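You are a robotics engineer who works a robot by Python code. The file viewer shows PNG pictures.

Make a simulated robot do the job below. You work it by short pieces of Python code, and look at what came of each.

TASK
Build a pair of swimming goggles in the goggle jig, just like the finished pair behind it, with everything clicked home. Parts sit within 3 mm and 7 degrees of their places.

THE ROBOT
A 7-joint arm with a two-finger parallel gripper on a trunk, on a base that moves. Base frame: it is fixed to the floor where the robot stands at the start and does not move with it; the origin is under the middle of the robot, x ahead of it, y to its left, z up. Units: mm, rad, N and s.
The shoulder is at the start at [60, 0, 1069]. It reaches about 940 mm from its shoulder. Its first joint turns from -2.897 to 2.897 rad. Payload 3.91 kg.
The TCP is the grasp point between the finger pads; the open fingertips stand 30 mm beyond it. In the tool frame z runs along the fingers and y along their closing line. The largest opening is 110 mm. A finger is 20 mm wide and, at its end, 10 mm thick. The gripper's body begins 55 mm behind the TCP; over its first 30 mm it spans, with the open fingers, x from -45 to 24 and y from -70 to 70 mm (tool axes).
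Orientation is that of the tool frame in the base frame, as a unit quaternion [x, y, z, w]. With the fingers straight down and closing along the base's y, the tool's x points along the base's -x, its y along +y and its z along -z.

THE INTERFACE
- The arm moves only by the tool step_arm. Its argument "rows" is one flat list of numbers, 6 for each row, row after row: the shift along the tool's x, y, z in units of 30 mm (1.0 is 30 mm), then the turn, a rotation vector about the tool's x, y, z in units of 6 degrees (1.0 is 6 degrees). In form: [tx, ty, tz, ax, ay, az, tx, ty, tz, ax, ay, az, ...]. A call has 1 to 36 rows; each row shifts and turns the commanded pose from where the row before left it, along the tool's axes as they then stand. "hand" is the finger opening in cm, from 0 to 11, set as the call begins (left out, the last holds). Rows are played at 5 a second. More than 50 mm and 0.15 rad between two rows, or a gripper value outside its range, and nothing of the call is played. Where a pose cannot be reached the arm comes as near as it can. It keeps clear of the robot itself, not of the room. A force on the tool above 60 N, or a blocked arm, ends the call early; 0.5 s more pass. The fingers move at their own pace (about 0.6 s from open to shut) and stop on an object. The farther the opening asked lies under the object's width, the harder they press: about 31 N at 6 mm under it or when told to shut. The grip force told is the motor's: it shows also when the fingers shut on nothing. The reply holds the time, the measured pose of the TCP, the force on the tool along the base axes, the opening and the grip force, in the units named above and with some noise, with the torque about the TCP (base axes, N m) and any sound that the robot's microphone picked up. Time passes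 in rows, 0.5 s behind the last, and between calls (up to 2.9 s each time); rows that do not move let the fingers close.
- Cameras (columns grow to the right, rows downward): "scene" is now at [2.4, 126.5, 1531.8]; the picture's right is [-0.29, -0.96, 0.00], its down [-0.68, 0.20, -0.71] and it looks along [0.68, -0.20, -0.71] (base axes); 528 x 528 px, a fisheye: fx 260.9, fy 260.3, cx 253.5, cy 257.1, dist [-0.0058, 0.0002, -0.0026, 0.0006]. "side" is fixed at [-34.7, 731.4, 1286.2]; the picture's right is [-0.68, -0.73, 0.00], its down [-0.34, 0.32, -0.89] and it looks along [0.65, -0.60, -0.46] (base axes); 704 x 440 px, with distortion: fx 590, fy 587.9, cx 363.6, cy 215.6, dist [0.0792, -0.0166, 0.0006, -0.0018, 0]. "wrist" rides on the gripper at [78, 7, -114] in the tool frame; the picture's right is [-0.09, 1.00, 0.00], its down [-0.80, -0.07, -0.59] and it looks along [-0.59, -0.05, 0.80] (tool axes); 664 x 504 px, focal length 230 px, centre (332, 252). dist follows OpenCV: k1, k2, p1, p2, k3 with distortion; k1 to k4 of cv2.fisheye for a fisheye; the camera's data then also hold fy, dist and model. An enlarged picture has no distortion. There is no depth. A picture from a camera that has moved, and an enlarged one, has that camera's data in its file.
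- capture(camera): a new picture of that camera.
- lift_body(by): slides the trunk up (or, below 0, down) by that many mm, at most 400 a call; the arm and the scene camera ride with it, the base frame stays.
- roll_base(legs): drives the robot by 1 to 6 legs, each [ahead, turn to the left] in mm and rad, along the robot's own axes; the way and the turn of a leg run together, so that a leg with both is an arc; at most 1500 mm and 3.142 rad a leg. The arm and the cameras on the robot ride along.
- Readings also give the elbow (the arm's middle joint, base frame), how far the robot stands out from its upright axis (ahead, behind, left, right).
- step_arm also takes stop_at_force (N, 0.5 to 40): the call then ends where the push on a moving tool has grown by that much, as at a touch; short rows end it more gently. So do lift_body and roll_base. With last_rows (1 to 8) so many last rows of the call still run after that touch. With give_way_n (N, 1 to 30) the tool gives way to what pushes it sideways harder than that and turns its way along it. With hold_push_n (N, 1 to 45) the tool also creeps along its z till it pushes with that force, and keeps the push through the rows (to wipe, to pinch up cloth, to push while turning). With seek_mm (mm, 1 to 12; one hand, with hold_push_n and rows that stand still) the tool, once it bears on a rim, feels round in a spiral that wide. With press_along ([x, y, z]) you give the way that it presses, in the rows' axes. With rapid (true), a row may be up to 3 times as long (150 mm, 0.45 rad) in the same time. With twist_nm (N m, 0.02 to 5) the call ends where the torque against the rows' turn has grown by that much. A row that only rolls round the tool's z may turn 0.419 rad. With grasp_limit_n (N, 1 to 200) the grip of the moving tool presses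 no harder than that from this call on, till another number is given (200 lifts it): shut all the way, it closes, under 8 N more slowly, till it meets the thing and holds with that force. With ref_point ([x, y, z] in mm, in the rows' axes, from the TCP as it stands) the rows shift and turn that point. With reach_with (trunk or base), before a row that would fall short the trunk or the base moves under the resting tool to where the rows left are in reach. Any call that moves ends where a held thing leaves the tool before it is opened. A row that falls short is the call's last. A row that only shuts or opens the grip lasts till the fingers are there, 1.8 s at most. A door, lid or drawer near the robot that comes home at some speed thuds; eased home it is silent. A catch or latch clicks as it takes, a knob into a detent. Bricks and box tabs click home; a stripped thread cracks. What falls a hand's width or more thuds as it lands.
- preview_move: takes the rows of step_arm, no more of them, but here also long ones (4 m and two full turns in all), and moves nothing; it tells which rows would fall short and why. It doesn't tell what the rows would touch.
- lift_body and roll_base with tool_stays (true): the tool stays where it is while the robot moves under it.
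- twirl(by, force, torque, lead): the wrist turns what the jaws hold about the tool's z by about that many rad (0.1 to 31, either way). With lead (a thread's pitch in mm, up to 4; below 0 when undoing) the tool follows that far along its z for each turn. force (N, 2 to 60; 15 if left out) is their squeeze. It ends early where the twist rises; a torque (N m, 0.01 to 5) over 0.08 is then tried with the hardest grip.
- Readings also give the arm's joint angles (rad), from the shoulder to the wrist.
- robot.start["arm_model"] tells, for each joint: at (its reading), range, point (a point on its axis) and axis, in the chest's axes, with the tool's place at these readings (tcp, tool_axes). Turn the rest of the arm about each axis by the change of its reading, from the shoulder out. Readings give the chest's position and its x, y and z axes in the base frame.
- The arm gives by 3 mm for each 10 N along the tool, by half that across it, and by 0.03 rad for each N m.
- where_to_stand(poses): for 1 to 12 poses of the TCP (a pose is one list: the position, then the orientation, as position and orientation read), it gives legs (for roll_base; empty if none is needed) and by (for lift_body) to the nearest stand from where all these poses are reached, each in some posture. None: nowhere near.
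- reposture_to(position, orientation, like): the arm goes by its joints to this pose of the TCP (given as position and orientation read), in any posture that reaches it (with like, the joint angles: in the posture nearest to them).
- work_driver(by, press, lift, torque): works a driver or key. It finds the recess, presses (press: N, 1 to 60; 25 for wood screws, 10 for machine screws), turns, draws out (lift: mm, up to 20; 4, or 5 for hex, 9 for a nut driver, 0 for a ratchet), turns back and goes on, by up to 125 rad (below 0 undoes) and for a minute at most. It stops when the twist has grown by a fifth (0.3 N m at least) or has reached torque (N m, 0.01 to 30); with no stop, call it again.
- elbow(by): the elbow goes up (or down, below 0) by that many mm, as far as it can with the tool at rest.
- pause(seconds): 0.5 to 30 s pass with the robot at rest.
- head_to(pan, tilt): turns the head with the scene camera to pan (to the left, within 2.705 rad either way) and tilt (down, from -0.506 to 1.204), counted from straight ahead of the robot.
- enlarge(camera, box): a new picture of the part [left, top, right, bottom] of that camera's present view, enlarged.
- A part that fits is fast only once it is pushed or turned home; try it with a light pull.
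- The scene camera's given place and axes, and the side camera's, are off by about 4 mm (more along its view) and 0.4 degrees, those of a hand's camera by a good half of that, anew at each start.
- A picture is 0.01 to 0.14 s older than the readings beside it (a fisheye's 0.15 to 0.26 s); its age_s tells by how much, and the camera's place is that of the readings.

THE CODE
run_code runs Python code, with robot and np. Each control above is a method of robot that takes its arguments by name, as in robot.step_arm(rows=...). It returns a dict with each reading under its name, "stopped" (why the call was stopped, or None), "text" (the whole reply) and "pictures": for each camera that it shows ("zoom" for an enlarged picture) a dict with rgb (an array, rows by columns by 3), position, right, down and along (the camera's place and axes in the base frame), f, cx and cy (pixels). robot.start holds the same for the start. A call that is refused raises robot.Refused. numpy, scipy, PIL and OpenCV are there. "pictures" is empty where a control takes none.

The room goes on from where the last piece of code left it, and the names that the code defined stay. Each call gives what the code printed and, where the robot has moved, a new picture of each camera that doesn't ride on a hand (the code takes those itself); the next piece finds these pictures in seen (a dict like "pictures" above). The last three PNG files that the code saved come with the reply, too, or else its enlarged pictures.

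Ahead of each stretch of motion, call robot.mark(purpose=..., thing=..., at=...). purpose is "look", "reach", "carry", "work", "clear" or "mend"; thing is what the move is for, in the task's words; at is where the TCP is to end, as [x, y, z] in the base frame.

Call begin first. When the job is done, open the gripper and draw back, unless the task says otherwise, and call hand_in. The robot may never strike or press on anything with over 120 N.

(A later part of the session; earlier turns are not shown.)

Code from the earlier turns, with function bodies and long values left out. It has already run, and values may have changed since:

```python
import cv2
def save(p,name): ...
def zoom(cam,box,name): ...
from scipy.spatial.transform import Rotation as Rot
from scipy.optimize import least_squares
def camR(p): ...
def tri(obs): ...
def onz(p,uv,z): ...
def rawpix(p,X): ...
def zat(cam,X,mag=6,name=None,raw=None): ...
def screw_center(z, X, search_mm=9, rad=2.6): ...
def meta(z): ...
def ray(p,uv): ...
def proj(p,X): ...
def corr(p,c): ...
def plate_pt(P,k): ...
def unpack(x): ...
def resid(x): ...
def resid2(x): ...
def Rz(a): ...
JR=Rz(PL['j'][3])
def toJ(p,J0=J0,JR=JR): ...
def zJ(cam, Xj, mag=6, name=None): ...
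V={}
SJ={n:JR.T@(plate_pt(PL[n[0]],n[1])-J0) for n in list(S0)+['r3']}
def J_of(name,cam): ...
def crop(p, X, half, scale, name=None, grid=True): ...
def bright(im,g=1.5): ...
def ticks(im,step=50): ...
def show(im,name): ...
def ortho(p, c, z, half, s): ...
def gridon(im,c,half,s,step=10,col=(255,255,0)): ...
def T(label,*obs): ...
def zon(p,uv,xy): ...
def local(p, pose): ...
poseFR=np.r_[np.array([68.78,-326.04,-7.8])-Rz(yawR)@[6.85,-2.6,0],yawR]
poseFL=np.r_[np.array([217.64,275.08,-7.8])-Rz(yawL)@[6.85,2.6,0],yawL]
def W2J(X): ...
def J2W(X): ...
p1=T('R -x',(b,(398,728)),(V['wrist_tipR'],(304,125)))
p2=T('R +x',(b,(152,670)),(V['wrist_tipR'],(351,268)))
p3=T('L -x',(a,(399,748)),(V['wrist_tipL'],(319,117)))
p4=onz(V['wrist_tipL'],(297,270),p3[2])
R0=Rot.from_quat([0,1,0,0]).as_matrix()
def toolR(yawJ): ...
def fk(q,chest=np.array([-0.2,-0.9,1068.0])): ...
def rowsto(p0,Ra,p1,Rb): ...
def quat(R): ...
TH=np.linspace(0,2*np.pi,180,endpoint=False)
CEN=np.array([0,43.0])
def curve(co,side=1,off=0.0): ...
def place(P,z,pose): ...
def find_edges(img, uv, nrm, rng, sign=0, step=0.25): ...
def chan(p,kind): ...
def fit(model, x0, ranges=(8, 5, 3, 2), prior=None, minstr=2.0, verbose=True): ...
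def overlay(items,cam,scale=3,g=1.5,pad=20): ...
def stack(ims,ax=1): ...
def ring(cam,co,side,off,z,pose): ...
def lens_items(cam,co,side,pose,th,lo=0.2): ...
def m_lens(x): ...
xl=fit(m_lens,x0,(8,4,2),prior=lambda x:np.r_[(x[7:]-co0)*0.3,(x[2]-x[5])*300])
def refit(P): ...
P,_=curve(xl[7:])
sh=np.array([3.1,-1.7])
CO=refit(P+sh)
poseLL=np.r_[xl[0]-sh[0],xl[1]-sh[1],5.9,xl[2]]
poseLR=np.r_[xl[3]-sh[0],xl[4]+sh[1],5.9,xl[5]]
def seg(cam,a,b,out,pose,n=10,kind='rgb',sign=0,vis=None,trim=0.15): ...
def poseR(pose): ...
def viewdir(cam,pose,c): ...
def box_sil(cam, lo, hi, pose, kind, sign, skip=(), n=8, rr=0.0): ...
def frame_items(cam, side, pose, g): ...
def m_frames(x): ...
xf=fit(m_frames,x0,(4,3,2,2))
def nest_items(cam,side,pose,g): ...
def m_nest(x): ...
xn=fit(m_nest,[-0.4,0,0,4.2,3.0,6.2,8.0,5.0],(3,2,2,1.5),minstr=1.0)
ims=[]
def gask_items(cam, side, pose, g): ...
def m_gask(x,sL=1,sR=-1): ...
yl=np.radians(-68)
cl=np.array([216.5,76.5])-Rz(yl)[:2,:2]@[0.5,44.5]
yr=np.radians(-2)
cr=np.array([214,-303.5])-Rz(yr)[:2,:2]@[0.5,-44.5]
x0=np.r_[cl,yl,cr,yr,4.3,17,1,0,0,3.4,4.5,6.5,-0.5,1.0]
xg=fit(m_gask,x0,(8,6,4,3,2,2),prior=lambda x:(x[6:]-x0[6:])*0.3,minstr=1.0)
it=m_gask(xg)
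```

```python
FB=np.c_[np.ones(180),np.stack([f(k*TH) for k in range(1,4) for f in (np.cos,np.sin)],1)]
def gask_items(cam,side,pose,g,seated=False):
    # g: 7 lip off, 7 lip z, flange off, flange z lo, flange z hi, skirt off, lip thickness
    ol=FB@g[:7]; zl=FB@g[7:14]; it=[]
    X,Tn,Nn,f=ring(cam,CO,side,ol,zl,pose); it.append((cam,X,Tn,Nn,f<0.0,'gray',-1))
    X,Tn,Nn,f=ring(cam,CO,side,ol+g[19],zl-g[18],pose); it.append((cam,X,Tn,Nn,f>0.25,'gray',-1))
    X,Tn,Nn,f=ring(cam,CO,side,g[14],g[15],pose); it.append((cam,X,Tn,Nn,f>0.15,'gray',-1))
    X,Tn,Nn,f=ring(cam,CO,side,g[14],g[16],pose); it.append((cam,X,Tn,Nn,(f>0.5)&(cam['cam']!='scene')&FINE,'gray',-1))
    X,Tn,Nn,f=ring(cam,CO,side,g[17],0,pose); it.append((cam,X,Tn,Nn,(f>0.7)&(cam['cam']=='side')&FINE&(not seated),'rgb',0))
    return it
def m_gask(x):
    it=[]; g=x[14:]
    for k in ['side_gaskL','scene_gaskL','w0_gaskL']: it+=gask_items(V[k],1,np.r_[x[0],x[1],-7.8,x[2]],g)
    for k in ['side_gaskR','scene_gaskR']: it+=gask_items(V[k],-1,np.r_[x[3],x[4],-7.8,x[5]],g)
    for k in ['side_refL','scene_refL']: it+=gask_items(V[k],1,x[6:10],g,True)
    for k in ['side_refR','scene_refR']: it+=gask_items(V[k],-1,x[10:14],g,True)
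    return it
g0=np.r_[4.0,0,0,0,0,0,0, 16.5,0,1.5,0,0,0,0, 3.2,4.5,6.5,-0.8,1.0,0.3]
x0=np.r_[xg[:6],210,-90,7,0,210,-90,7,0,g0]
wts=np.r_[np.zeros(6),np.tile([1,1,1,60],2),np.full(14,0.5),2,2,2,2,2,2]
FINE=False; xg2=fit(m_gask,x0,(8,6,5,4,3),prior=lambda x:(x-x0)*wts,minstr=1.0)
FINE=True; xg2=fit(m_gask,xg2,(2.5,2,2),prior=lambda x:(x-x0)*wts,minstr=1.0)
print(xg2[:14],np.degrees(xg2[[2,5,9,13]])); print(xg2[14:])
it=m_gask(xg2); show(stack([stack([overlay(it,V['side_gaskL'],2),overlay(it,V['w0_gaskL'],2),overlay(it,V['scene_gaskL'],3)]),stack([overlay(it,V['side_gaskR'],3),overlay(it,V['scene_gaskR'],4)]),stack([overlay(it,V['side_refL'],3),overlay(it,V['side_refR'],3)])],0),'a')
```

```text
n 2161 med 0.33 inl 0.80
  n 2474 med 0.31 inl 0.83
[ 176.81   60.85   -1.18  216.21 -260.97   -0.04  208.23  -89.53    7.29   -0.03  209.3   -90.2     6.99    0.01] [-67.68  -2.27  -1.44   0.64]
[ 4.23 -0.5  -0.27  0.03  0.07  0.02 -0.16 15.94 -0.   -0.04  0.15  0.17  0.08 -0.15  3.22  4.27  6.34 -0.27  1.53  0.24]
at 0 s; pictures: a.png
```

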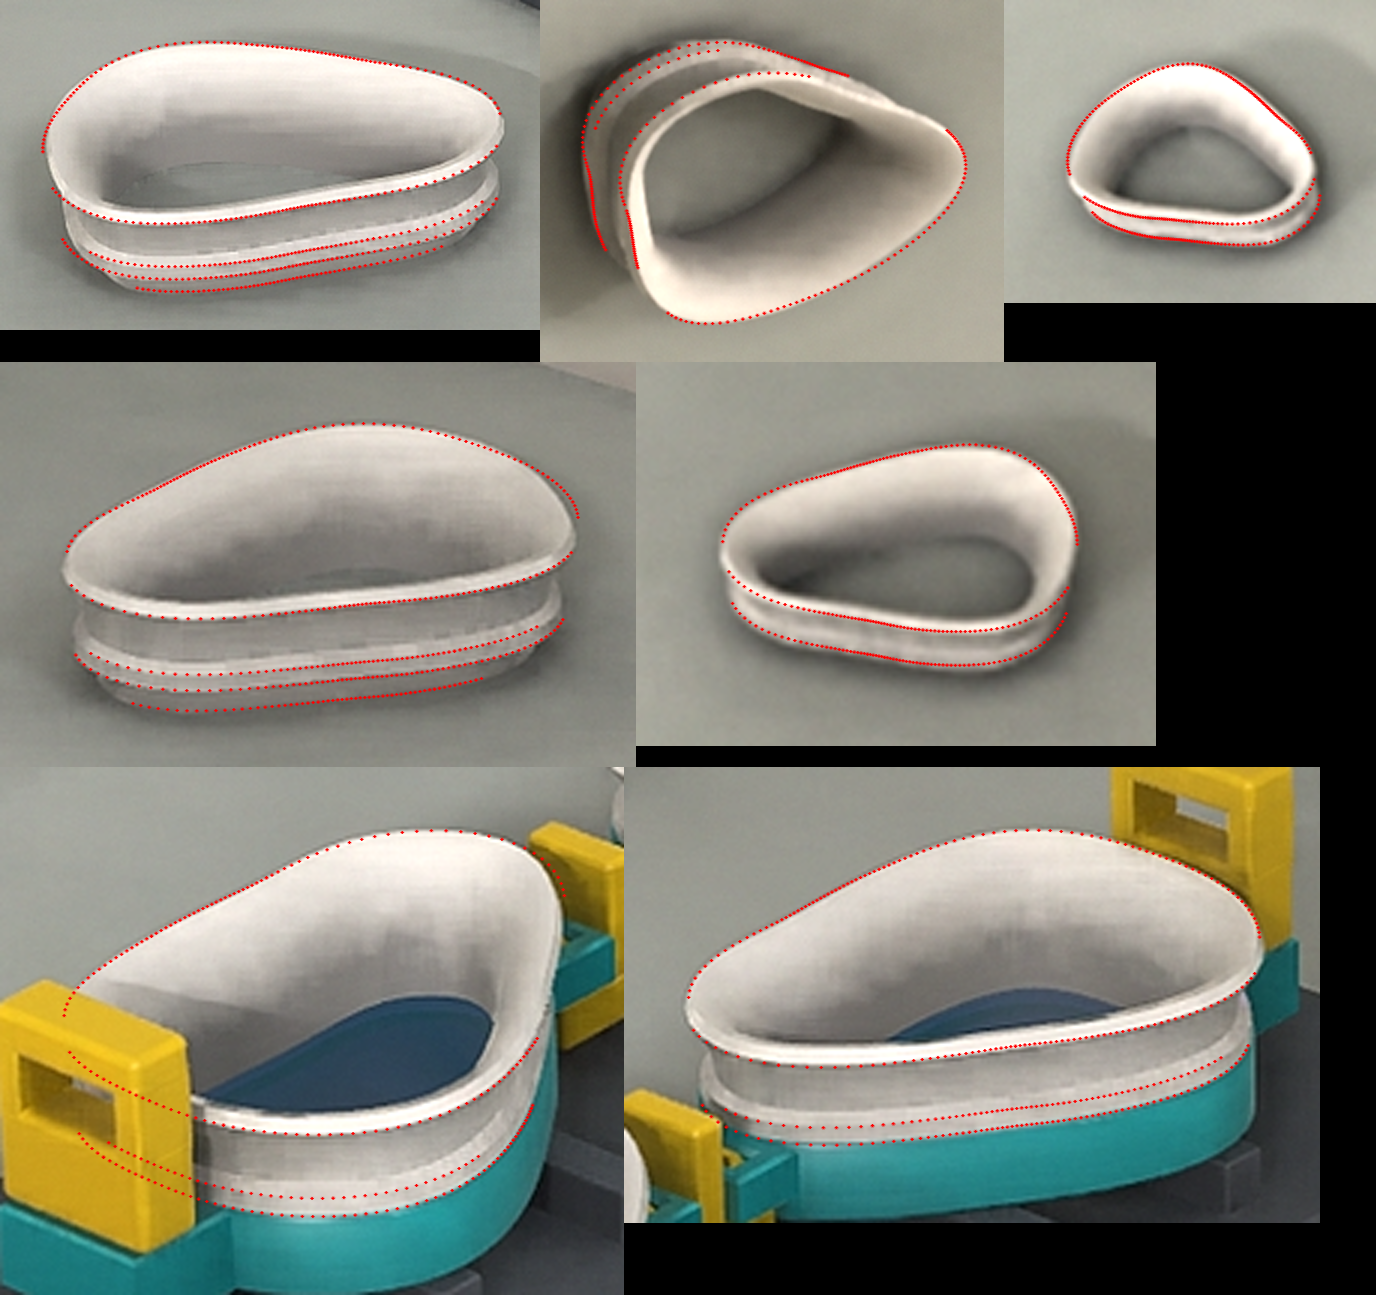

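```python
def gfull(h): return np.r_[h[0],np.zeros(6),h[1],np.zeros(6),h[2:]]
h0=np.array([4.2,16,3.2,4.3,6.3,-0.3,1.5,0.2])
def m_ref(x):
    it=[]; g=gfull(x[8:])
    for k in ['side_refL','scene_refL']: it+=gask_items(V[k],1,x[0:4],g,True)
    for k in ['side_refR','scene_refR']: it+=gask_items(V[k],-1,x[4:8],g,True)
    return it
x0=np.r_[210,-90,7,0,210,-90,7,0,h0]
xr=fit(m_ref,x0,(4,3,2,2),prior=lambda x:(x[8:]-h0)*2,minstr=1.0); print(xr,np.degrees(xr[[3,7]])); hG=xr[8:]
GP={}
for name,keys,c,hyp in [('lying left',['side_gaskL','scene_gaskL','w0_gaskL'],[216.5,76.5],[(1,-68),(-1,148)]),('lying right',['side_gaskR','scene_gaskR'],[214,-303.5],[(-1,-2),(1,143)])]:
    for side,yw in hyp:
        yw=np.radians(yw); c0=np.array(c)-Rz(yw)[:2,:2]@[0.5,44.5*side]
        m=lambda x:sum([gask_items(V[k],side,x,gfull(hG)) for k in keys],[])
        FINE=False; x=fit(m,np.r_[c0,-7.8,yw],(8,6,5,4,3),minstr=1.0,verbose=False); FINE=True; x=fit(m,x,(2.5,2),minstr=1.0)
        print(name,side,x,np.degrees(x[3])); GP[name,side]=(x,m(x))
show(stack([stack([overlay(GP['lying left',s][1],V['side_gaskL'],2),overlay(GP['lying left',s][1],V['w0_gaskL'],2),overlay(GP['lying right',s][1],V['side_gaskR'],2.5)]) for s in (1,-1)],0),'a')
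```

```text
n 1023 med 0.21 inl 0.92
[209.13 -89.53   7.15  -0.01 209.35 -90.1    7.     0.01   4.06  15.91   3.07   4.31   6.38  -0.3    1.48   0.52] [-0.32  0.3 ]
  n 780 med 0.44 inl 0.69
lying left 1 [176.82  61.06  -8.02  -1.19] -68.09814206473003
  n 806 med 0.17 inl 0.93
lying left -1 [195.17  38.76  -8.03   2.57] 147.43851235340972
  n 608 med 0.34 inl 0.83
lying right -1 [ 215.75 -260.01   -7.25   -0.05] -2.668897751068561
  n 599 med 0.20 inl 0.95
lying right 1 [ 242.62 -269.67   -7.4     2.49] 142.65519398476604
at 0 s; pictures: a.png
```

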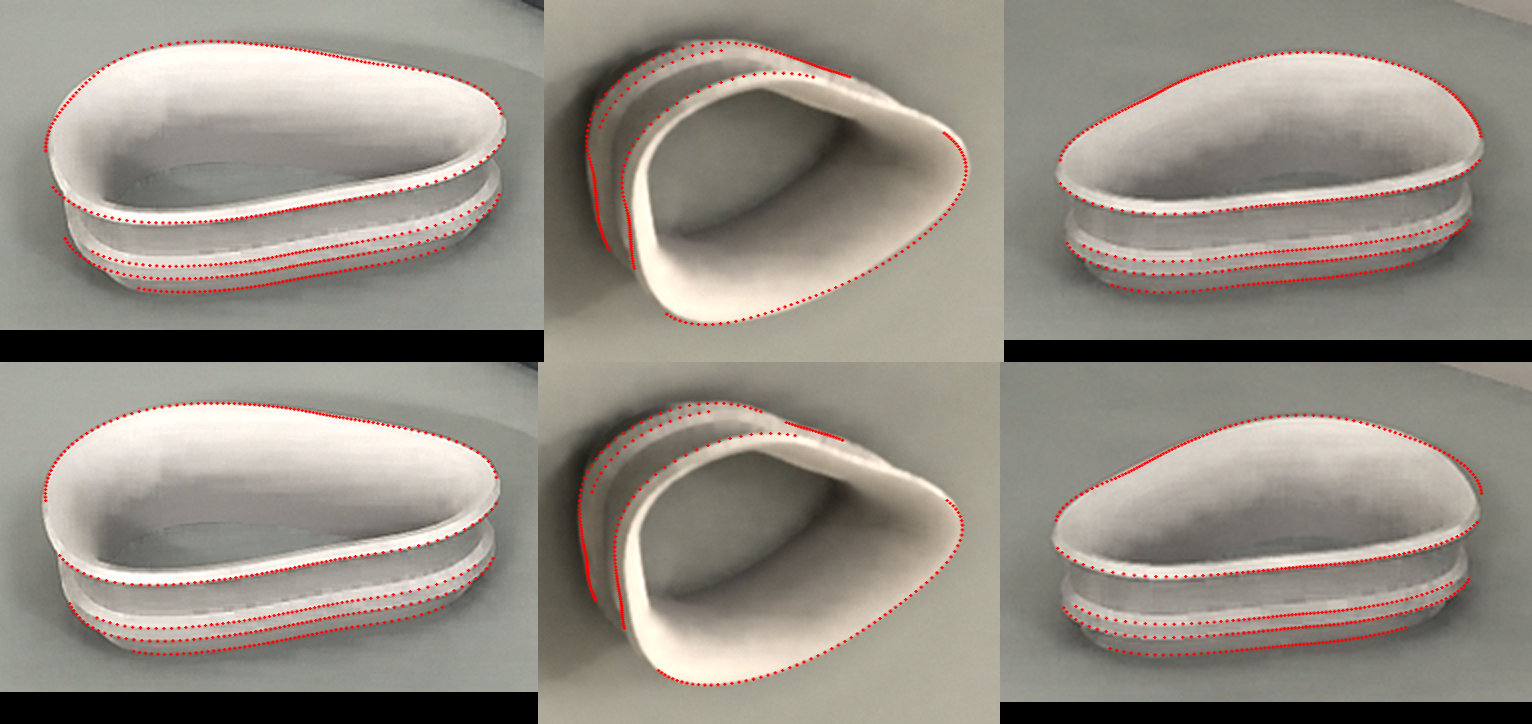

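```python
ga=np.radians(-0.29); gs=np.array([-0.6,0.0])
P,_=curve(CO); CO=refit(P@Rz(ga)[:2,:2].T+gs)
def regauge(pose,side):
    y=pose[3]-ga*side; return np.r_[pose[:3]-Rz(y)@[gs[0],gs[1]*side,0],y]
PART={'frameL':regauge(xf[:4],1),'frameR':regauge(xf[4:8],-1),'lensL':regauge(poseLL,1),'lensR':regauge(poseLR,-1),
      'gaskR':regauge(GP['lying left',-1][0],-1),'gaskL':regauge(GP['lying right',1][0],1)}
xf=fit(m_frames,np.r_[PART['frameL'],PART['frameR'],3.6,3.6,0.47,6.9,2.6,0,84.4,-2.7],(2,2)); gF=xf[8:]; print(gF); PART['frameL']=xf[:4]; PART['frameR']=xf[4:8]
P,_=curve(CO); print(P.min(0),P.max(0),P[P[:,0].argmin()]); print(P[P[:,0]>17].round(2).tolist())
def bridge_items(cam,pose,g):
    # g: base half x, half y, height, post half x, half y, top
    it=box_sil(cam,[-g[0],-g[1],0],[g[0],g[1],g[2]],pose,'yellow',-1,rr=0.5)
    it+=box_sil(cam,[-g[3],-g[4],11],[g[3],g[4],g[5]],pose,'yellow',-1,skip=[(2,0)],rr=0.5)
    return it
m=lambda x:sum([bridge_items(V[k],x[:4],x[4:]) for k in ['side_bridge','scene_bridge']],[])
x0=np.r_[133.4,-191.3,-7.8,np.radians(-35.7),6,10,5,5,2,18]
xb=fit(m,x0,(3,2,2),prior=lambda x:np.r_[(x[4:]-x0[4:])*1.0,(x[2]+7.8)*5],minstr=4); print(xb,np.degrees(xb[3])); PART['bridge']=xb[:4]; gB=xb[4:]
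it=m(xb); i1=stack([overlay(it,V['side_bridge'],5),overlay(it,V['scene_bridge'],7)])
def clip_items(cam,pose,g,kind='yellow',sign=-1):
    return box_sil(cam,[-g[0],-g[1],0],[g[0],g[1],g[2]],pose,kind,sign,rr=1.0,n=12)
a=crop(V['side_clips'],[0,-200,12],(110,90),5); show(ticks(bright(a['rgb'],1.8)),'b')
def m(x): return sum([clip_items(V[k],np.r_[x[i],x[i+1],x[4],0],x[5:]) for k in ['side_clips','scene_clips'] for i in (0,2)],[])+clip_items(V['w0_clips'],np.r_[x[0],x[1],x[4],0],x[5:])
xc=fit(m,[0,-178,0,-222,5,9,3.5,20],(8,5,3,2),minstr=4); print(xc); gC=xc[5:]
it=m(xc); show(stack([i1,stack([overlay(it,V['side_clips'],3),overlay(it,V['w0_clips'],3)])],0),'a')
def m(x): return sum([clip_items(V[c+k],np.r_[x[i:i+3],0],gC) for c in ['side','scene'] for k,i in (('_refL',0),('_refR',3))],[])
print(fit(m,[210,-10.6,11.6,210,-169.4,11.6],(4,3,2),minstr=4))
for k in PART: print(k,PART[k][:3],np.degrees(PART[k][3]))
```

```text
n 1543 med 0.28 inl 0.80
[ 3.64  3.59  0.47  6.93  2.58 -0.01 84.4  -2.73]
[-20.87  14.36] [17.66 68.09] [-20.87  52.29]
[[17.54, 43.0], [17.57, 43.61], [17.6, 44.23], [17.62, 44.85], [17.64, 45.48], [17.65, 46.11], [17.66, 46.75], [17.66, 47.4], [17.65, 48.06], [17.63, 48.73], [17.6, 49.41], [17.56, 50.1], [17.52, 50.8], [17.47, 51.52], [17.41, 52.26], [17.34, 53.01], [17.26, 53.79], [17.17, 54.58], [17.07, 55.4], [17.07, 24.05], [17.23, 25.16], [17.33, 26.26], [17.39, 27.34], [17.4, 28.4], [17.39, 29.42], [17.36, 30.39], [17.31, 31.32], [17.27, 32.21], [17.24, 33.05], [17.21, 33.85], [17.19, 34.61], [17.19, 35.35], [17.2, 36.05], [17.22, 36.73], [17.25, 37.4], [17.28, 38.04], [17.32, 38.68], [17.35, 39.31], [17.39, 39.93], [17.42, 40.55], [17.45, 41.17], [17.48, 41.78], [17.51, 42.39]]
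  n 157 med 0.14 inl 0.86
[ 133.18 -191.13   -7.82   -0.58    5.9     9.8     5.      5.76    2.     18.67] -32.96471488486623
  n 350 med 0.32 inl 0.66
[  -0.21 -177.93   -0.17 -221.98    5.8    10.06    4.22   21.96]
  n 264 med 0.36 inl 0.72
[ 210.47  -11.06   10.75  210.46 -169.96   10.86]
frameL [218.84 267.77  -7.83] 77.22206504624836
frameR [  71.41 -333.06   -7.67] 132.5938114464073
lensL [  5.26 230.78   5.9 ] 0.3953957126141276
lensR [ -1.24 232.48   5.9 ] -0.1844207889056154
gaskR [194.66  39.08  -8.03] 147.14851235340973
gaskL [ 242.14 -269.31   -7.4 ] 142.94519398476606
bridge [ 133.18 -191.13   -7.82] -32.96471488486623
at 0 s; pictures: b.png, a.png
```

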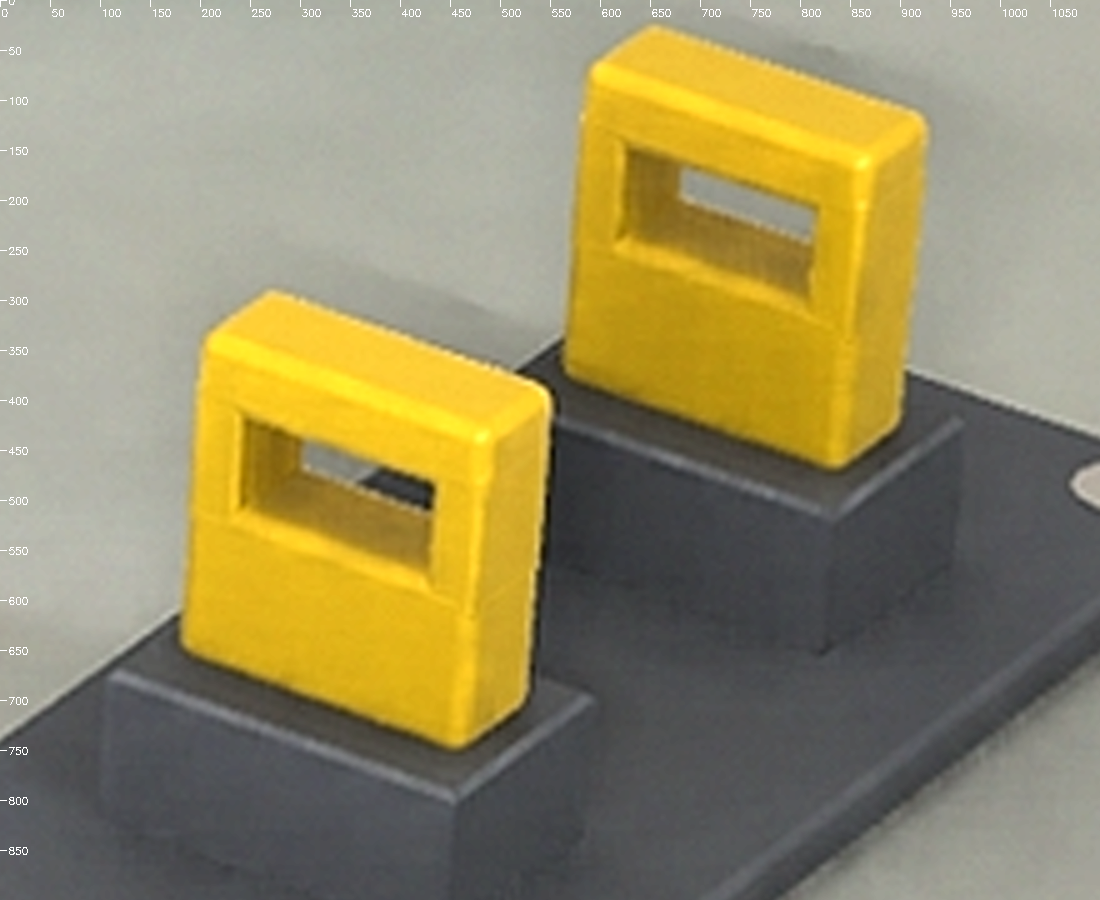

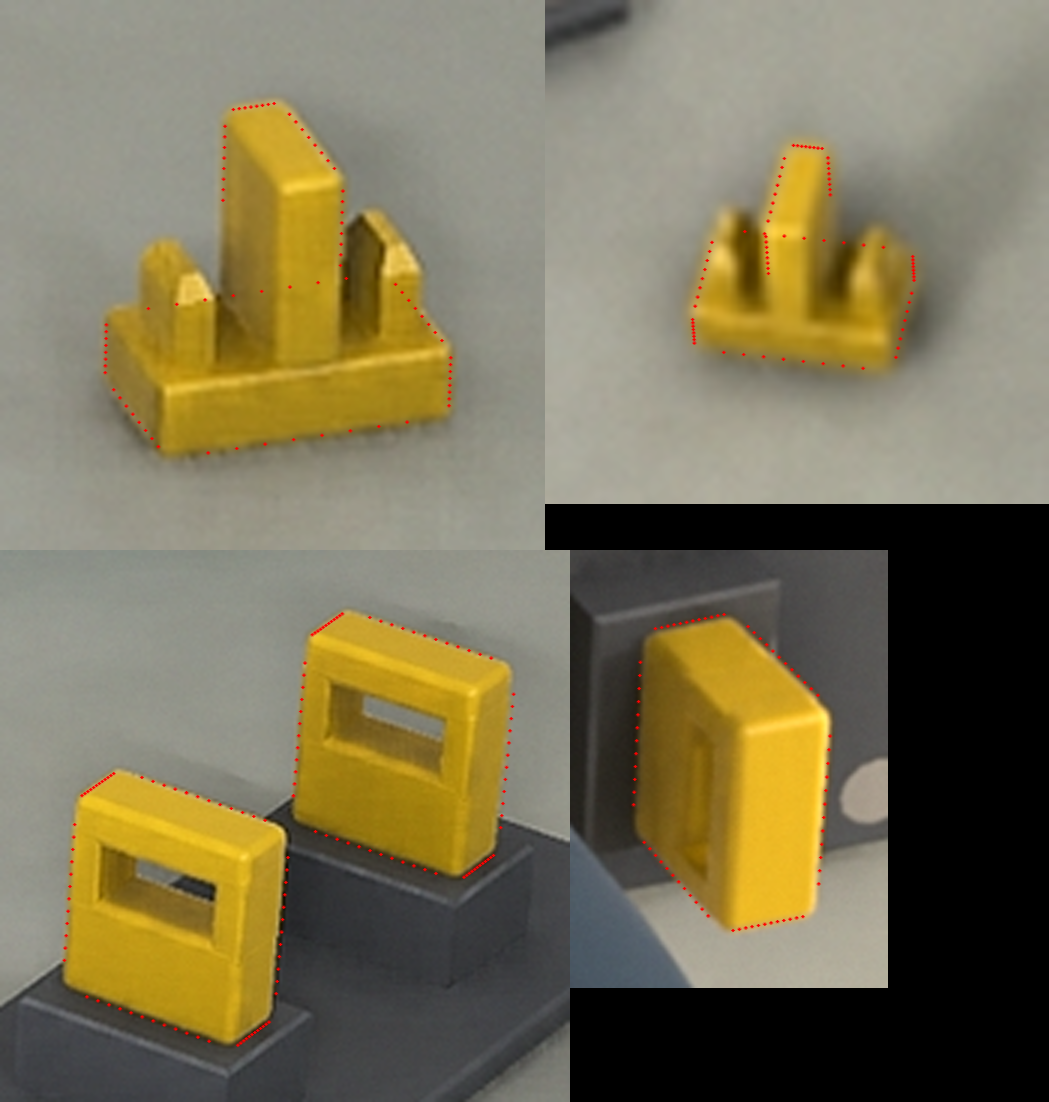

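```python
# hand camera in the tool frame, from the pad corners
wc=V['wrist_tipR']; ty=(p3+p4-p1-p2); ty[2]=0; ty/=np.linalg.norm(ty); tz=np.array([0,0,-1.0]); Rt=np.c_[np.cross(ty,tz),ty,tz]; pt=(p1+p2+p3+p4)/4-30*tz
HE_p=Rt.T@(wc['position']-pt); HE_R=Rt.T@camR(wc); print(HE_p,HE_R)
robot.mark(purpose='reach',thing='stand square to the table, all goggle parts in reach',at=[532,-111,1006])
r=robot.roll_base(legs=[[70,0.14]]); print(r['text']); LAST=r
```

```text
[  76.22    6.84 -112.79] [[-0.09 -0.8  -0.59]
 [ 1.   -0.07 -0.05]
 [ 0.   -0.6   0.8 ]]
time: 1.3
position: [532.8, -111.4, 1006.1]
orientation: [-0.067, 0.998, 0.0, -0.001]
contact_force: [-0.3, 0.5, 0.2]
torque: [0.0, -0.03, 0.01]
width: 109.9
finger_force: 0.0
joint angles: [0.225, 0.286, -0.248, 2.047, 0.094, 0.819, -0.527]
elbow: [269.2, -9.4, 1423.9]
trunk travel left (down, up): [-514.0, 96.0]
robot x, y, heading: [68.8, 5.0, 0.136]
stands out: [501.0, 259.0, 258.0, 258.0]
chest position: [71.8, 4.2, 1069.6]
chest axes: [[0.9906, 0.1365, -0.0005], [-0.1365, 0.9906, -0.0001], [0.0004, 0.0001, 1.0]]
head pan, tilt: [-0.29, 0.782]
at 1 s; pictures: scene, side
```

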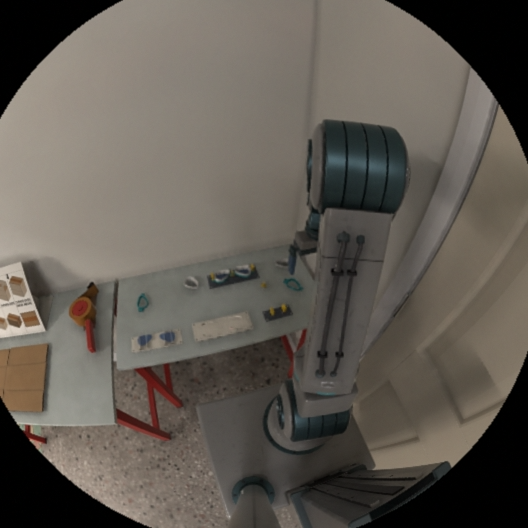

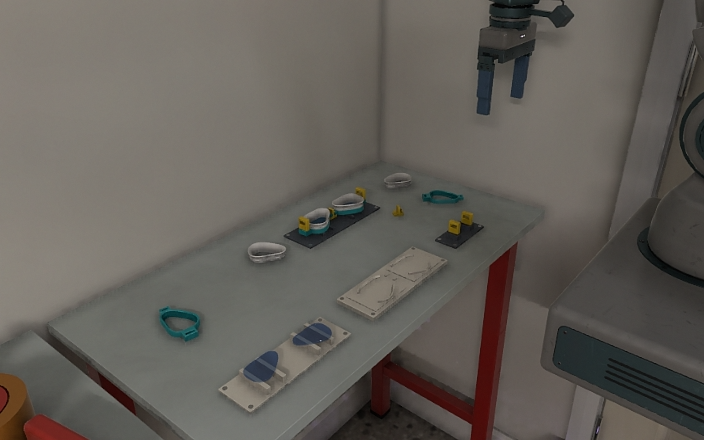

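```python
OFF=np.array([-2.0,-0.7,1.2])   # J position = W2J(reading)+OFF
LOG=[]
def read_pose(r): return W2J(r['position'])+OFF, JR.T@Rot.from_quat(r['orientation']).as_matrix()
def wcam(z,p,R):
    q=dict(z); q['position']=p+R@HE_p; q['right'],q['down'],q['along']=(R@HE_R).T; q['cam']='wrist'; return q
def ypr(R):
    M=R@R0.T; yaw=np.arctan2(M[1,0]-M[0,1],M[0,0]+M[1,1]); t=Rot.from_matrix(M@Rz(-yaw)).as_rotvec(); return np.degrees([yaw,t[0],t[1]])
def locate(r=None,verbose=True,prior=None):
    global CUR,WRAW
    r=r or LAST; p,R=read_pose(r); WRAW=robot.capture(camera='wrist')['pictures']['wrist']; raw=wcam(WRAW,p,R); obs=[]
    for n,X in SJ.items():
        c=(X-raw['position'])@camR(raw)
        if c[2]<20: continue
        u,v=rawpix(raw,X)
        if not(6<u<658 and 6<v<498): continue
        if v>300 and 130<u<545: continue
        z=zat('wrist',X,6 if c[2]>200 else 4,raw=raw); uv,sc=screw_center(wcam(z,p,R),X,7,3.2)
        if uv is not None and sc>0.92: obs.append((n,meta(z),uv))
    def res(x):
        Rr=Rot.from_rotvec(x[3:]).as_matrix()@R
        return np.r_[np.concatenate([(proj(wcam(z,p+x[:3],Rr),SJ[n])[0]-uv)/0.4 for n,z,uv in obs]) if obs else [],x[:3]/2,x[3:]/0.003]
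    s=least_squares(res,np.zeros(6),loss='soft_l1',f_scale=2,x_scale='jac'); x=s.x; sd=np.sqrt(np.diag(np.linalg.inv(s.jac.T@s.jac)))
    CUR=(p+x[:3],Rot.from_rotvec(x[3:]).as_matrix()@R); LOG.append((r['position'],r['orientation'],CUR,obs,meta(WRAW)))
    if verbose: print('screws',[o[0] for o in obs],'rms px %.2f'%(0.4*np.sqrt(np.mean(s.fun[:-6]**2)) if obs else 0),'\n TCP',CUR[0],'ypr',ypr(CUR[1]),'tip',CUR[0]+30*CUR[1][:,2],'\n vs reading',x[:3],np.degrees(x[3:]),'sd',sd[:3],np.degrees(sd[3:]))
    return CUR
def wz(X,mag=6):
    z=zat('wrist',np.array(X,float),mag,raw=wcam(WRAW,*CUR)); return wcam(z,*CUR)
locate(); show(WRAW['rgb'],'a')
```

```text
screws ['j0', 'j1', 'j2', 'j3', 'r1', 'r2', 'c0', 'c1', 'c2', 'l2', 'l3', 'c3', 'r3'] rms px 0.20 
 TCP [ -12.34 -280.15  248.76] ypr [ 0.06 -0.01  0.03] tip [ -12.36 -280.16  218.76] 
 vs reading [-0.35 -1.29 -0.24] [-0.02 -0.08  0.29] sd [0.17 0.11 0.23] [0.03 0.04 0.01]
at 1 s; pictures: a.png
```

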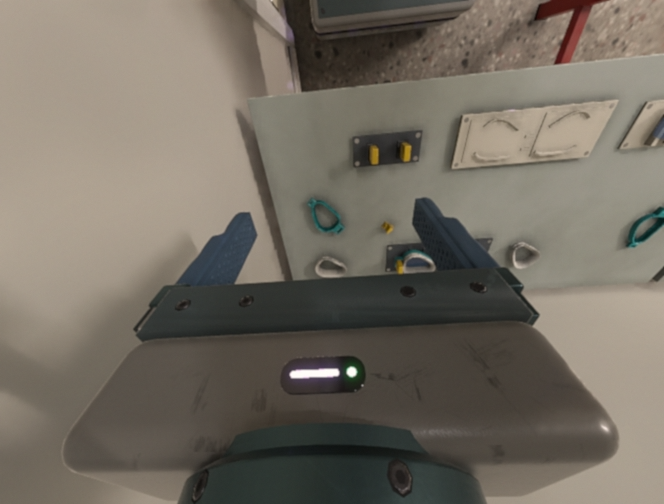

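```python
def RJ(yaw_deg): return Rz(np.radians(yaw_deg))@R0
def sm(t): t=np.clip(t,0,1); return t*t*(3-2*t)
def rows_from(poses,start):
    p,R=start; rows=[]
    for q,Q in poses: rows+=rowsto(p,R,q,Q); p,R=q,Q
    return [float(v) for v in rows]
def plan(p1,R1,zc=None,dyaw=None,n=None,vmax=42,wmax=0.135):
    # flowing path from CUR: rise to zc, travel and turn, sink
    p0,Ra=CUR; p1=np.array(p1,float)
    d=np.radians((ypr(R1)[0]-ypr(Ra)[0]+180)%360-180) if dyaw is None else np.radians(dyaw)
    rest=Rot.from_matrix(R1@(Rz(d)@Ra).T).as_rotvec()
    def at(t):
        if zc is None: s=sm(t); p=p0+(p1-p0)*s
        else:
            up=zc-p0[2]>3; dn=zc-p1[2]>3; a=0.13 if up else 0; b=0.9 if dn else 1
            s=sm((t-a)/(b-a)); p=p0+(p1-p0)*s
            p[2]=p0[2]+(zc-p0[2])*(sm(t/0.33) if up else sm(t/0.8))+(p1[2]-zc)*sm((t-0.62)/0.38)
        return p,Rot.from_rotvec(rest*s).as_matrix()@Rz(d*s)@Ra
    for k in range(n or 2,37):
        poses=[at((i+1)/k) for i in range(k)]; rw=np.array(rows_from(poses,CUR)).reshape(-1,6)
        if np.linalg.norm(rw[:,:3],axis=1).max()*30<=vmax and np.radians(np.linalg.norm(rw[:,3:],axis=1).max()*6)<=wmax: return poses
    raise ValueError('too long')
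def brief(r):
    skip=('joint angles','elbow','trunk travel','robot x','stands out','chest','head pan','orientation')
    print(' | '.join(l for l in r['text'].split('\n') if not l.startswith(skip)))
def play(poses,**kw):
    global CUR,LAST
    r=robot.step_arm(rows=rows_from(poses,CUR),**kw); LAST=r; brief(r)
    CUR=poses[-1] if not r['stopped'] else read_pose(r)
    return r
def lin(p1,R1=None,n=3): return plan(p1,CUR[1] if R1 is None else R1,n=n)
def mark(purpose,thing,p): robot.mark(purpose=purpose,thing=thing,at=[float(round(v,1)) for v in J2W(np.array(p)-OFF)])
OFF=np.array([-2.2,-1.5,1.1])
pb=PART['bridge']; yb=np.degrees(pb[3])+90
gb=np.r_[pb[:2],-7.8+3.2+30]
mark('reach','nose bridge',gb)
r=play(plan(gb+[0,0,22],RJ(yb),zc=90,n=11),hand=3.0); print(r['joint angles'],r['elbow']); locate(); print('aim',gb+[0,0,22],yb)
w=wz(pb[:3]+[0,0,12],3); show(stack([WRAW['rgb'],w['rgb']]),'a')
```

```text
time: 4.4 | position: [666.1, -5.2, 804.2] | contact_force: [-0.1, 0.0, -0.5] | torque: [0.03, 0.02, -0.01] | width: 30.3 | finger_force: 0.1 | joints allow a turn about the tool's z of: [5.061, -2.618]
[0.204, 0.873, 0.045, 1.698, -0.068, 0.572, -1.11] [446.8, -6.4, 1284.7]
screws ['j1', 'j2', 'j3', 'c0', 'l2', 'r3'] rms px 0.34 
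 TCP [ 134.11 -192.15   47.16] ypr [56.96 -0.07  0.02] tip [ 134.1  -192.19   17.16] 
 vs reading [-0.35  0.68  0.16] [ 0.08 -0.03  0.03] sd [0.12 0.05 0.06] [0.03 0.05 0.02]
aim [ 133.18 -191.13   47.4 ] 57.03528511513377
at 4 s; pictures: scene, side, a.png
```

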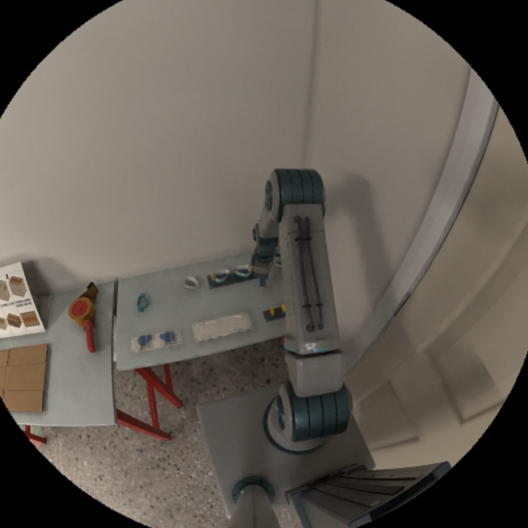

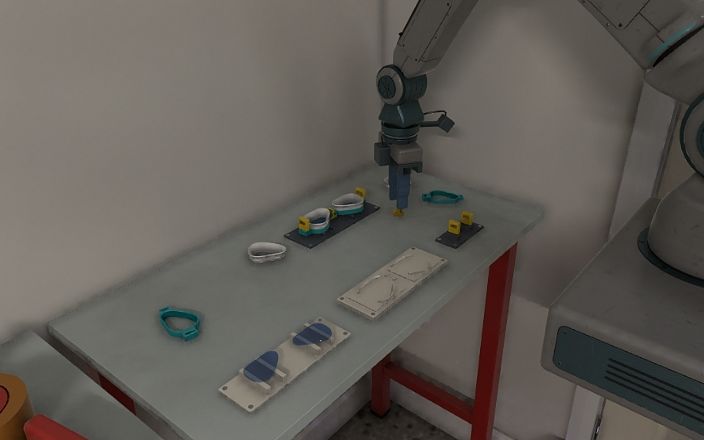

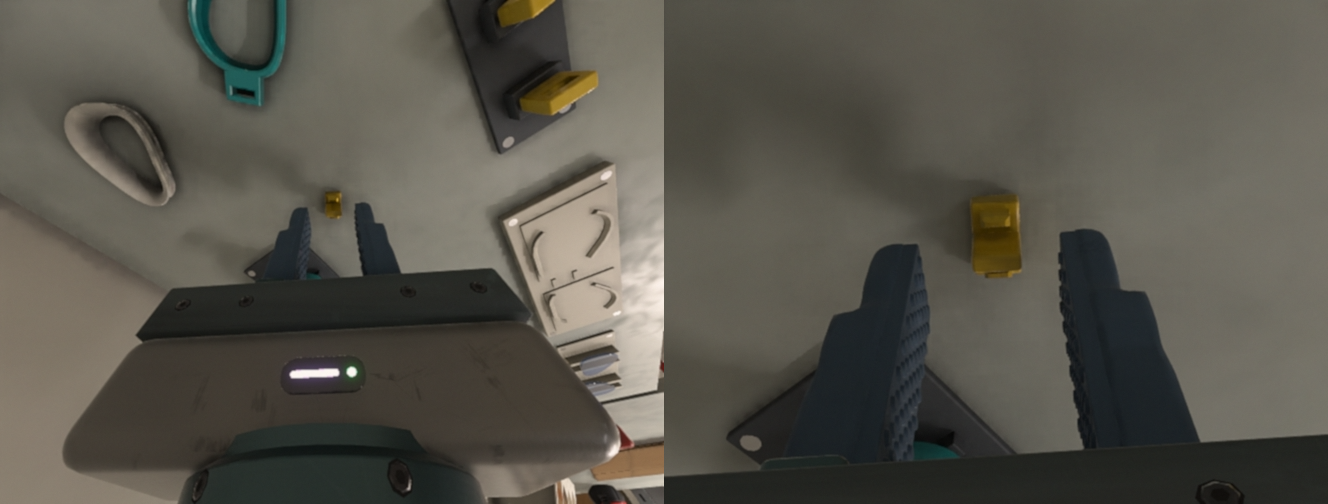

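```python
def sz(X,mag=6): return zJ('side',X,mag)
def draw_fingers(cam,im=None,width=None,col=(255,0,0)):
    im=bright(cam['rgb'],1.7) if im is None else im; w=(LAST['width'] if width is None else width)/2+0.75; p,R=CUR
    for s in (1,-1):
        for yy in (w,):
            L=np.array([[-9.7,s*yy,18],[-9.7,s*yy,30],[9.7,s*yy,30],[9.7,s*yy,18]]); uv=proj(cam,p+L@R.T)
            cv2.polylines(im,[np.round(uv*16).astype(np.int32)],False,col,1,cv2.LINE_AA,4)
    return im
w=wz(pb[:3]+[0,0,12],6); s=sz(pb[:3]+[0,0,15])
m=lambda x:sum([bridge_items(c,x[:4],x[4:]) for c in [V['side_bridge'],V['scene_bridge'],w]],[])
x0=np.r_[pb,gB]; xb=fit(m,x0,(3,2),prior=lambda x:np.r_[(x[4:]-x0[4:])*1.0,(x[2]+7.8)*5],minstr=4); print(xb,np.degrees(xb[3]))
show(stack([overlay(m(xb),w,3),draw_fingers(crop(w,pb[:3]+[0,0,12],(200,150),1.5)),draw_fingers(crop(s,pb[:3]+[0,0,22],(80,80),4))]),'a')
```

```text
n 239 med 0.19 inl 0.88
[ 133.3  -191.3    -8.01   -0.6     5.83    9.87    5.12    5.83    1.98   18.71] -34.45818636291853
at 4 s; pictures: a.png
```

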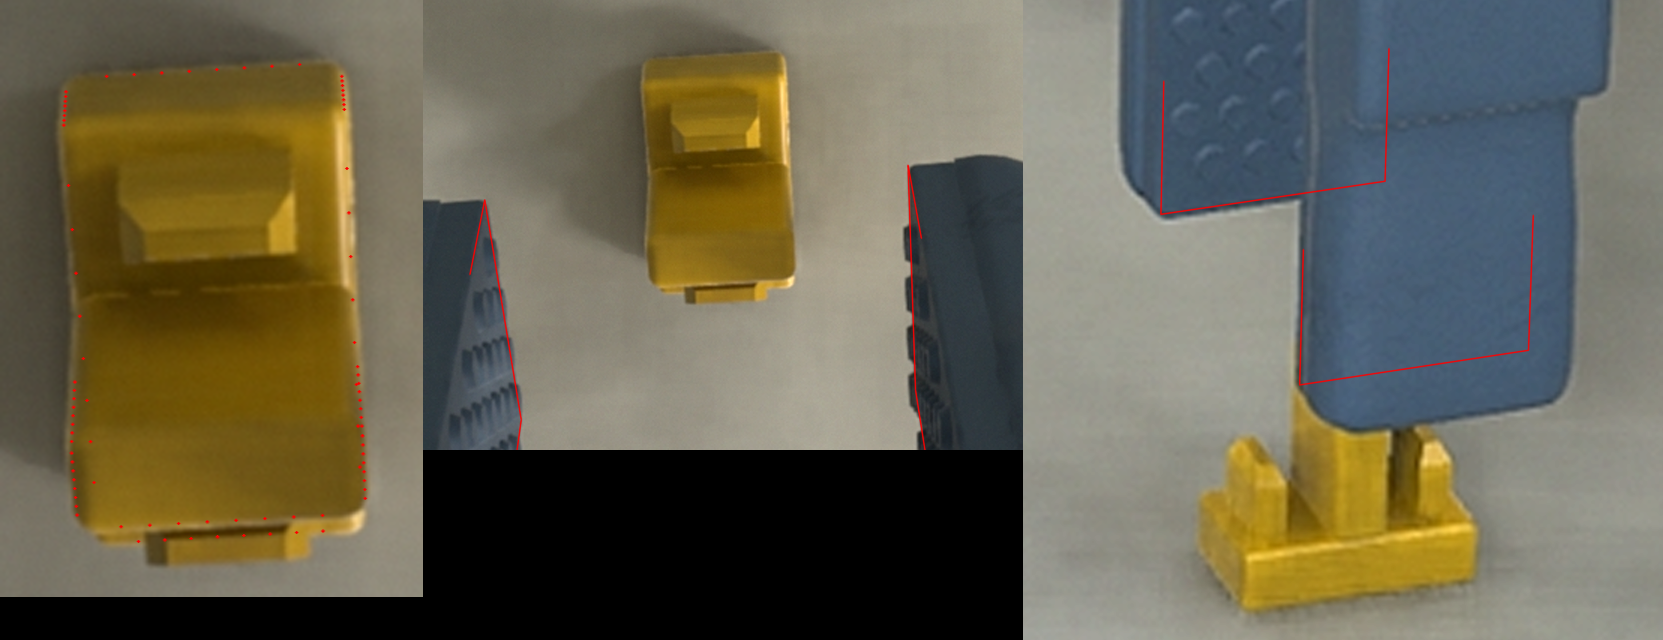

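```python
pb=xb[:4]; gB=xb[4:]; yb=np.degrees(pb[3])+90; gb=np.r_[pb[:2],-7.9+3.2+30]
mark('reach','nose bridge',gb)
play(lin(gb,RJ(yb),4))
r=play([CUR],hand=0,grasp_limit_n=20); locate()
w=wz(pb[:3]+[0,0,9],6); s=sz(pb[:3]+[0,0,15])
show(stack([draw_fingers(w),draw_fingers(crop(s,pb[:3]+[0,0,10],(80,60),4))]),'a')
```

```text
time: 5.6 | position: [663.9, -5.1, 784.1] | contact_force: [-0.1, 0.7, 0.2] | torque: [0.0, 0.02, 0.03] | width: 30.3 | finger_force: 0.0 | joints allow a turn about the tool's z of: [4.887, -2.618]
time: 6.5 | position: [664.0, -3.6, 782.9] | contact_force: [0.4, 0.2, -0.3] | mean force: [0.03, 0.13, 0.25] | torque: [-0.03, 0.0, -0.03] | width: 11.6 | finger_force: 14.6 | joints allow a turn about the tool's z of: [4.887, -2.618]
screws ['j1', 'j2', 'j3', 'c0'] rms px 0.37 
 TCP [ 132.18 -190.85   25.07] ypr [55.88 -0.08  0.07] tip [ 132.15 -190.89   -4.93] 
 vs reading [-0.42  0.1  -0.63] [-0.04 -0.03  0.19] sd [0.12 0.15 0.36] [0.03 0.1  0.02]
at 7 s; pictures: scene, side, a.png
```

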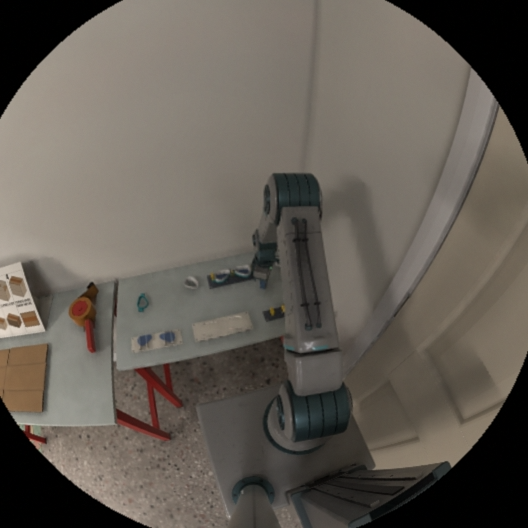

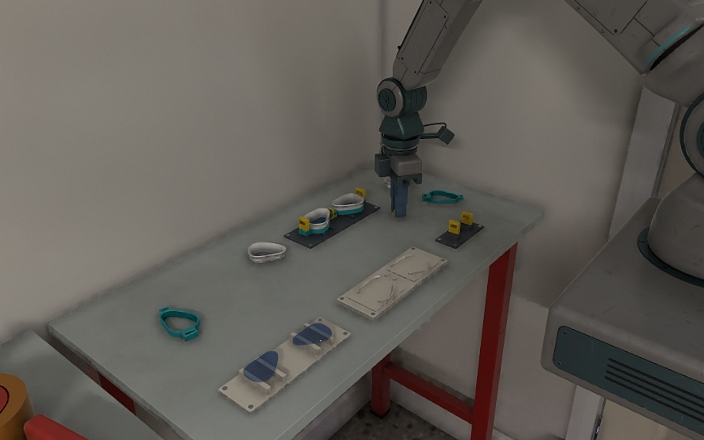

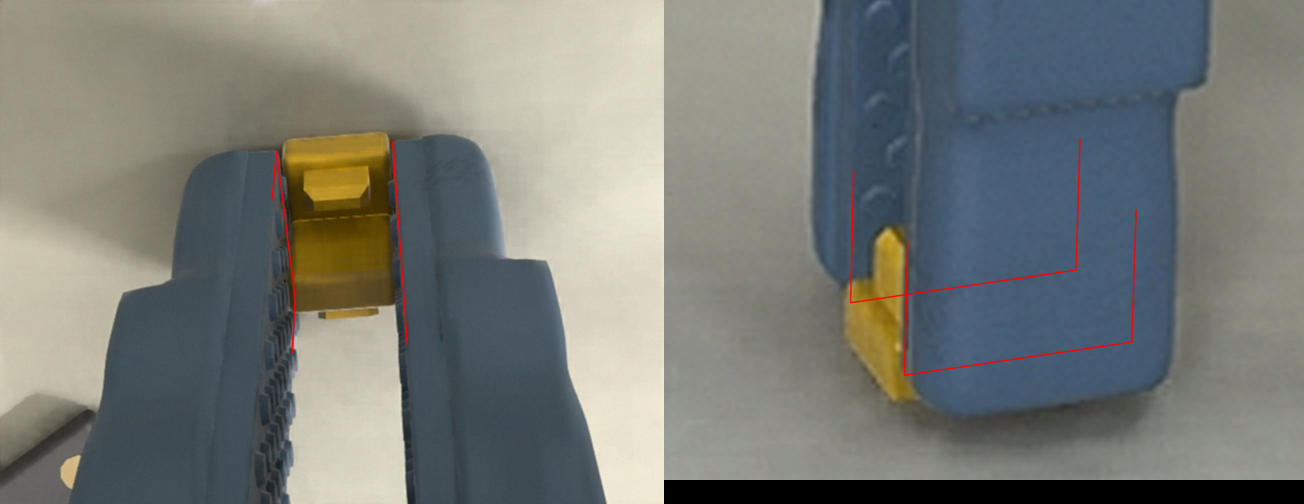

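```python
m=lambda x:bridge_items(w,np.r_[x[0],x[1],-7.9,x[2]],gB)
x=fit(m,[pb[0],pb[1],pb[3]],(6,3,2),minstr=4); print(x,np.degrees(x[2])); pbh=np.r_[x[0],x[1],-7.9,x[2]]
def grip_rel(pose): return CUR[1].T@(pose[:3]-CUR[0]), CUR[1].T@poseR(pose)
def held_pose(G):
    R=CUR[1]@G[1]; yaw=np.arctan2(R[1,0]-R[0,1],R[0,0]+R[1,1]); t=Rot.from_matrix(Rz(-yaw)@R).as_rotvec(); return np.r_[CUR[0]+CUR[1]@G[0],yaw,t[:2]]
def tool_for(G,pose):
    R=poseR(pose)@G[1].T; return np.array(pose[:3],float)-R@G[0],R
G=grip_rel(pbh); print(G[0])
# keep the commanded pose too, to learn the arm's small errors
CMD=(np.array([133.18,-191.13,47.4])+gb-np.array([134.11,-192.15,47.16]),RJ(yb+0.07))
def integrate(S,rows):
    p,R=S
    for rw in np.reshape(rows,(-1,6)): p=p+R@rw[:3]*30; R=R@Rot.from_rotvec(np.radians(rw[3:]*6)).as_matrix()
    return p,R
HIST=[]
def play(poses,**kw):
    global CUR,LAST,CMD
    rows=rows_from(poses,CUR); r=robot.step_arm(rows=rows,**kw); LAST=r; brief(r); CMD=integrate(CMD,rows)
    CUR=poses[-1] if not r['stopped'] else read_pose(r)
    HIST.append((CMD,{k:v for k,v in r.items() if k!='pictures'}))
    return r
def err(): print(' actual-cmd',CUR[0]-CMD[0],ypr(CUR[1])-ypr(CMD[1]),'q',LAST['joint angles'],'chest',LAST['chest position'])
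err()
tp,tR=tool_for(G,np.r_[6.85,0,-0.2,0]); print(tp,ypr(tR))
mark('carry','nose bridge',tp)
play(plan(tp+[0,0,7],tR,zc=85,n=12)); locate(); err(); print('aim',tp+[0,0,7]); print('bridge',held_pose(G))
w=wz([7,0,8],5); s=sz([7,0,10])
show(stack([draw_fingers(w),draw_fingers(crop(s,[7,0,10],(100,80),3))]),'a')
```

```text
n 25 med 0.35 inl 0.76
[ 133.04 -191.24   -0.6 ] -34.22216292738325
[-0.22 -0.93 32.97]
 actual-cmd [-0.19 -0.57 -0.47] [ 0.26 -0.08  0.07] q [0.199, 0.915, 0.04, 1.696, -0.066, 0.532, -1.091] chest [71.5, 4.1, 1069.6]
[ 5.92 -0.16 32.77] [90.1  -0.11  0.01]
time: 9.2 | position: [512.4, 169.0, 798.8] | contact_force: [0.6, 0.1, -0.4] | torque: [0.0, -0.02, 0.02] | width: 11.6 | finger_force: 20.1 | joints allow a turn about the tool's z of: [5.411, -2.793]
screws ['j2', 'j3', 'r1'] rms px 0.03 
 TCP [ 5.77  0.79 40.17] ypr [89.83  0.05 -0.01] tip [ 5.78  0.82 10.17] 
 vs reading [-0.44 -0.08 -1.43] [-0.02  0.07  0.2 ] sd [0.1  0.11 0.27] [0.15 0.1  0.02]
 actual-cmd [-1.2  -0.17 -0.19] [-0.01  0.08  0.05] q [-0.154, 0.724, 0.112, 2.142, -0.26, 0.286, -1.079] chest [71.6, 4.3, 1069.6]
aim [ 5.92 -0.16 39.77]
bridge [ 6.71  1.05  7.2  -0.    0.   -0.  ]
at 9 s; pictures: scene, side, a.png
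```

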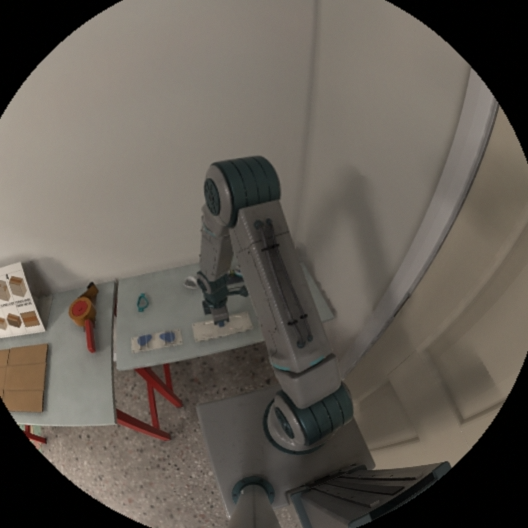

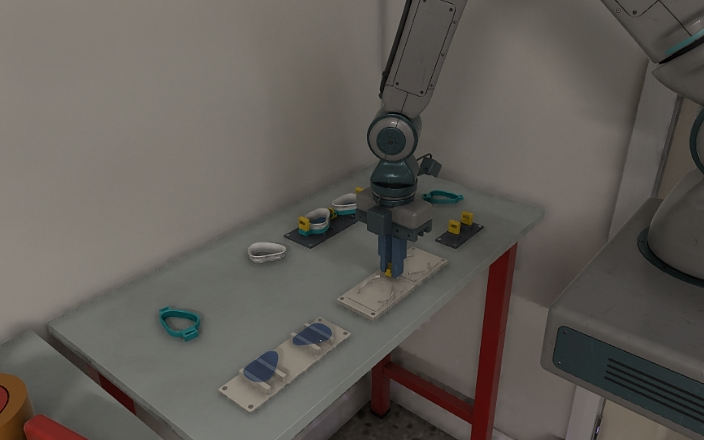

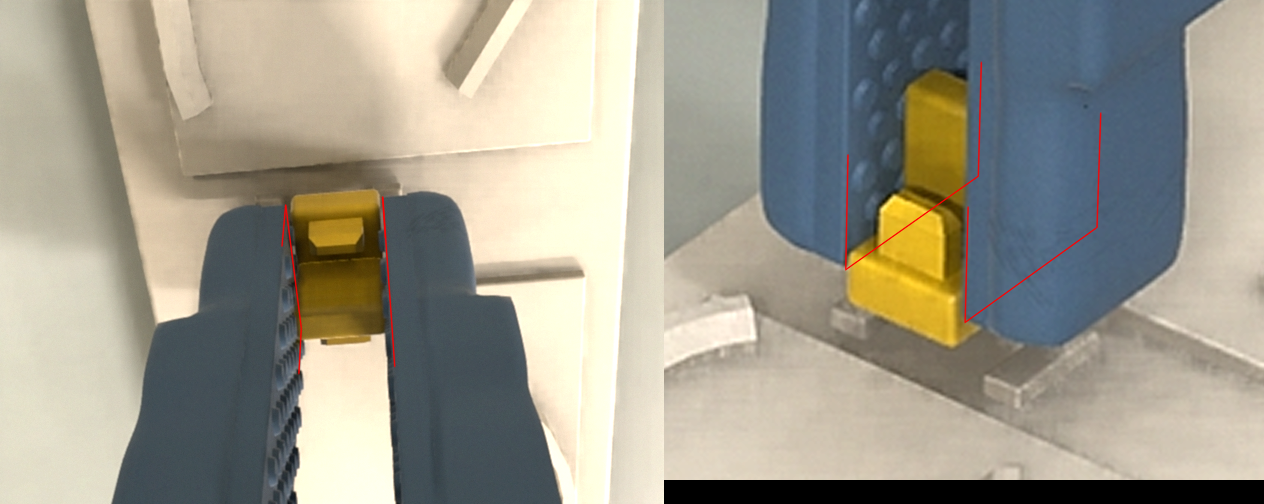

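```python
G=(np.array([-0.22,0,32.97]),G[1]); hp=held_pose(G)
def m(x):
    it=bridge_items(w,x,gB)
    it+=[seg(s,[-5.7,9.75,0.12],[5.7,9.75,0.12],[0,1,-1],x,12,'yellow',-1), seg(s,[5.7,9.75,0],[5.7,9.75,5],[1,1,0],x,6,'yellow',-1), seg(s,[5.7,1.85,11],[5.7,1.85,18.5],[1,1,0],x,8,'yellow',-1),seg(s,[5.7,-1.85,18.6],[5.7,1.85,18.6],[1,0,1],x,6,'yellow',-1)]
    return it
x=fit(m,hp[:4],(8,4,2),minstr=4); print(hp,x,np.degrees(x[3]))
show(stack([overlay(m(x),w,3),overlay(m(x),s,6)]),'a')
```

```text
n 94 med 0.65 inl 0.51
[ 5.78  1.04  7.2  -0.    0.   -0.  ] [ 6.    1.23  7.19 -0.04] -2.51242643531179
at 9 s; pictures: a.png
```

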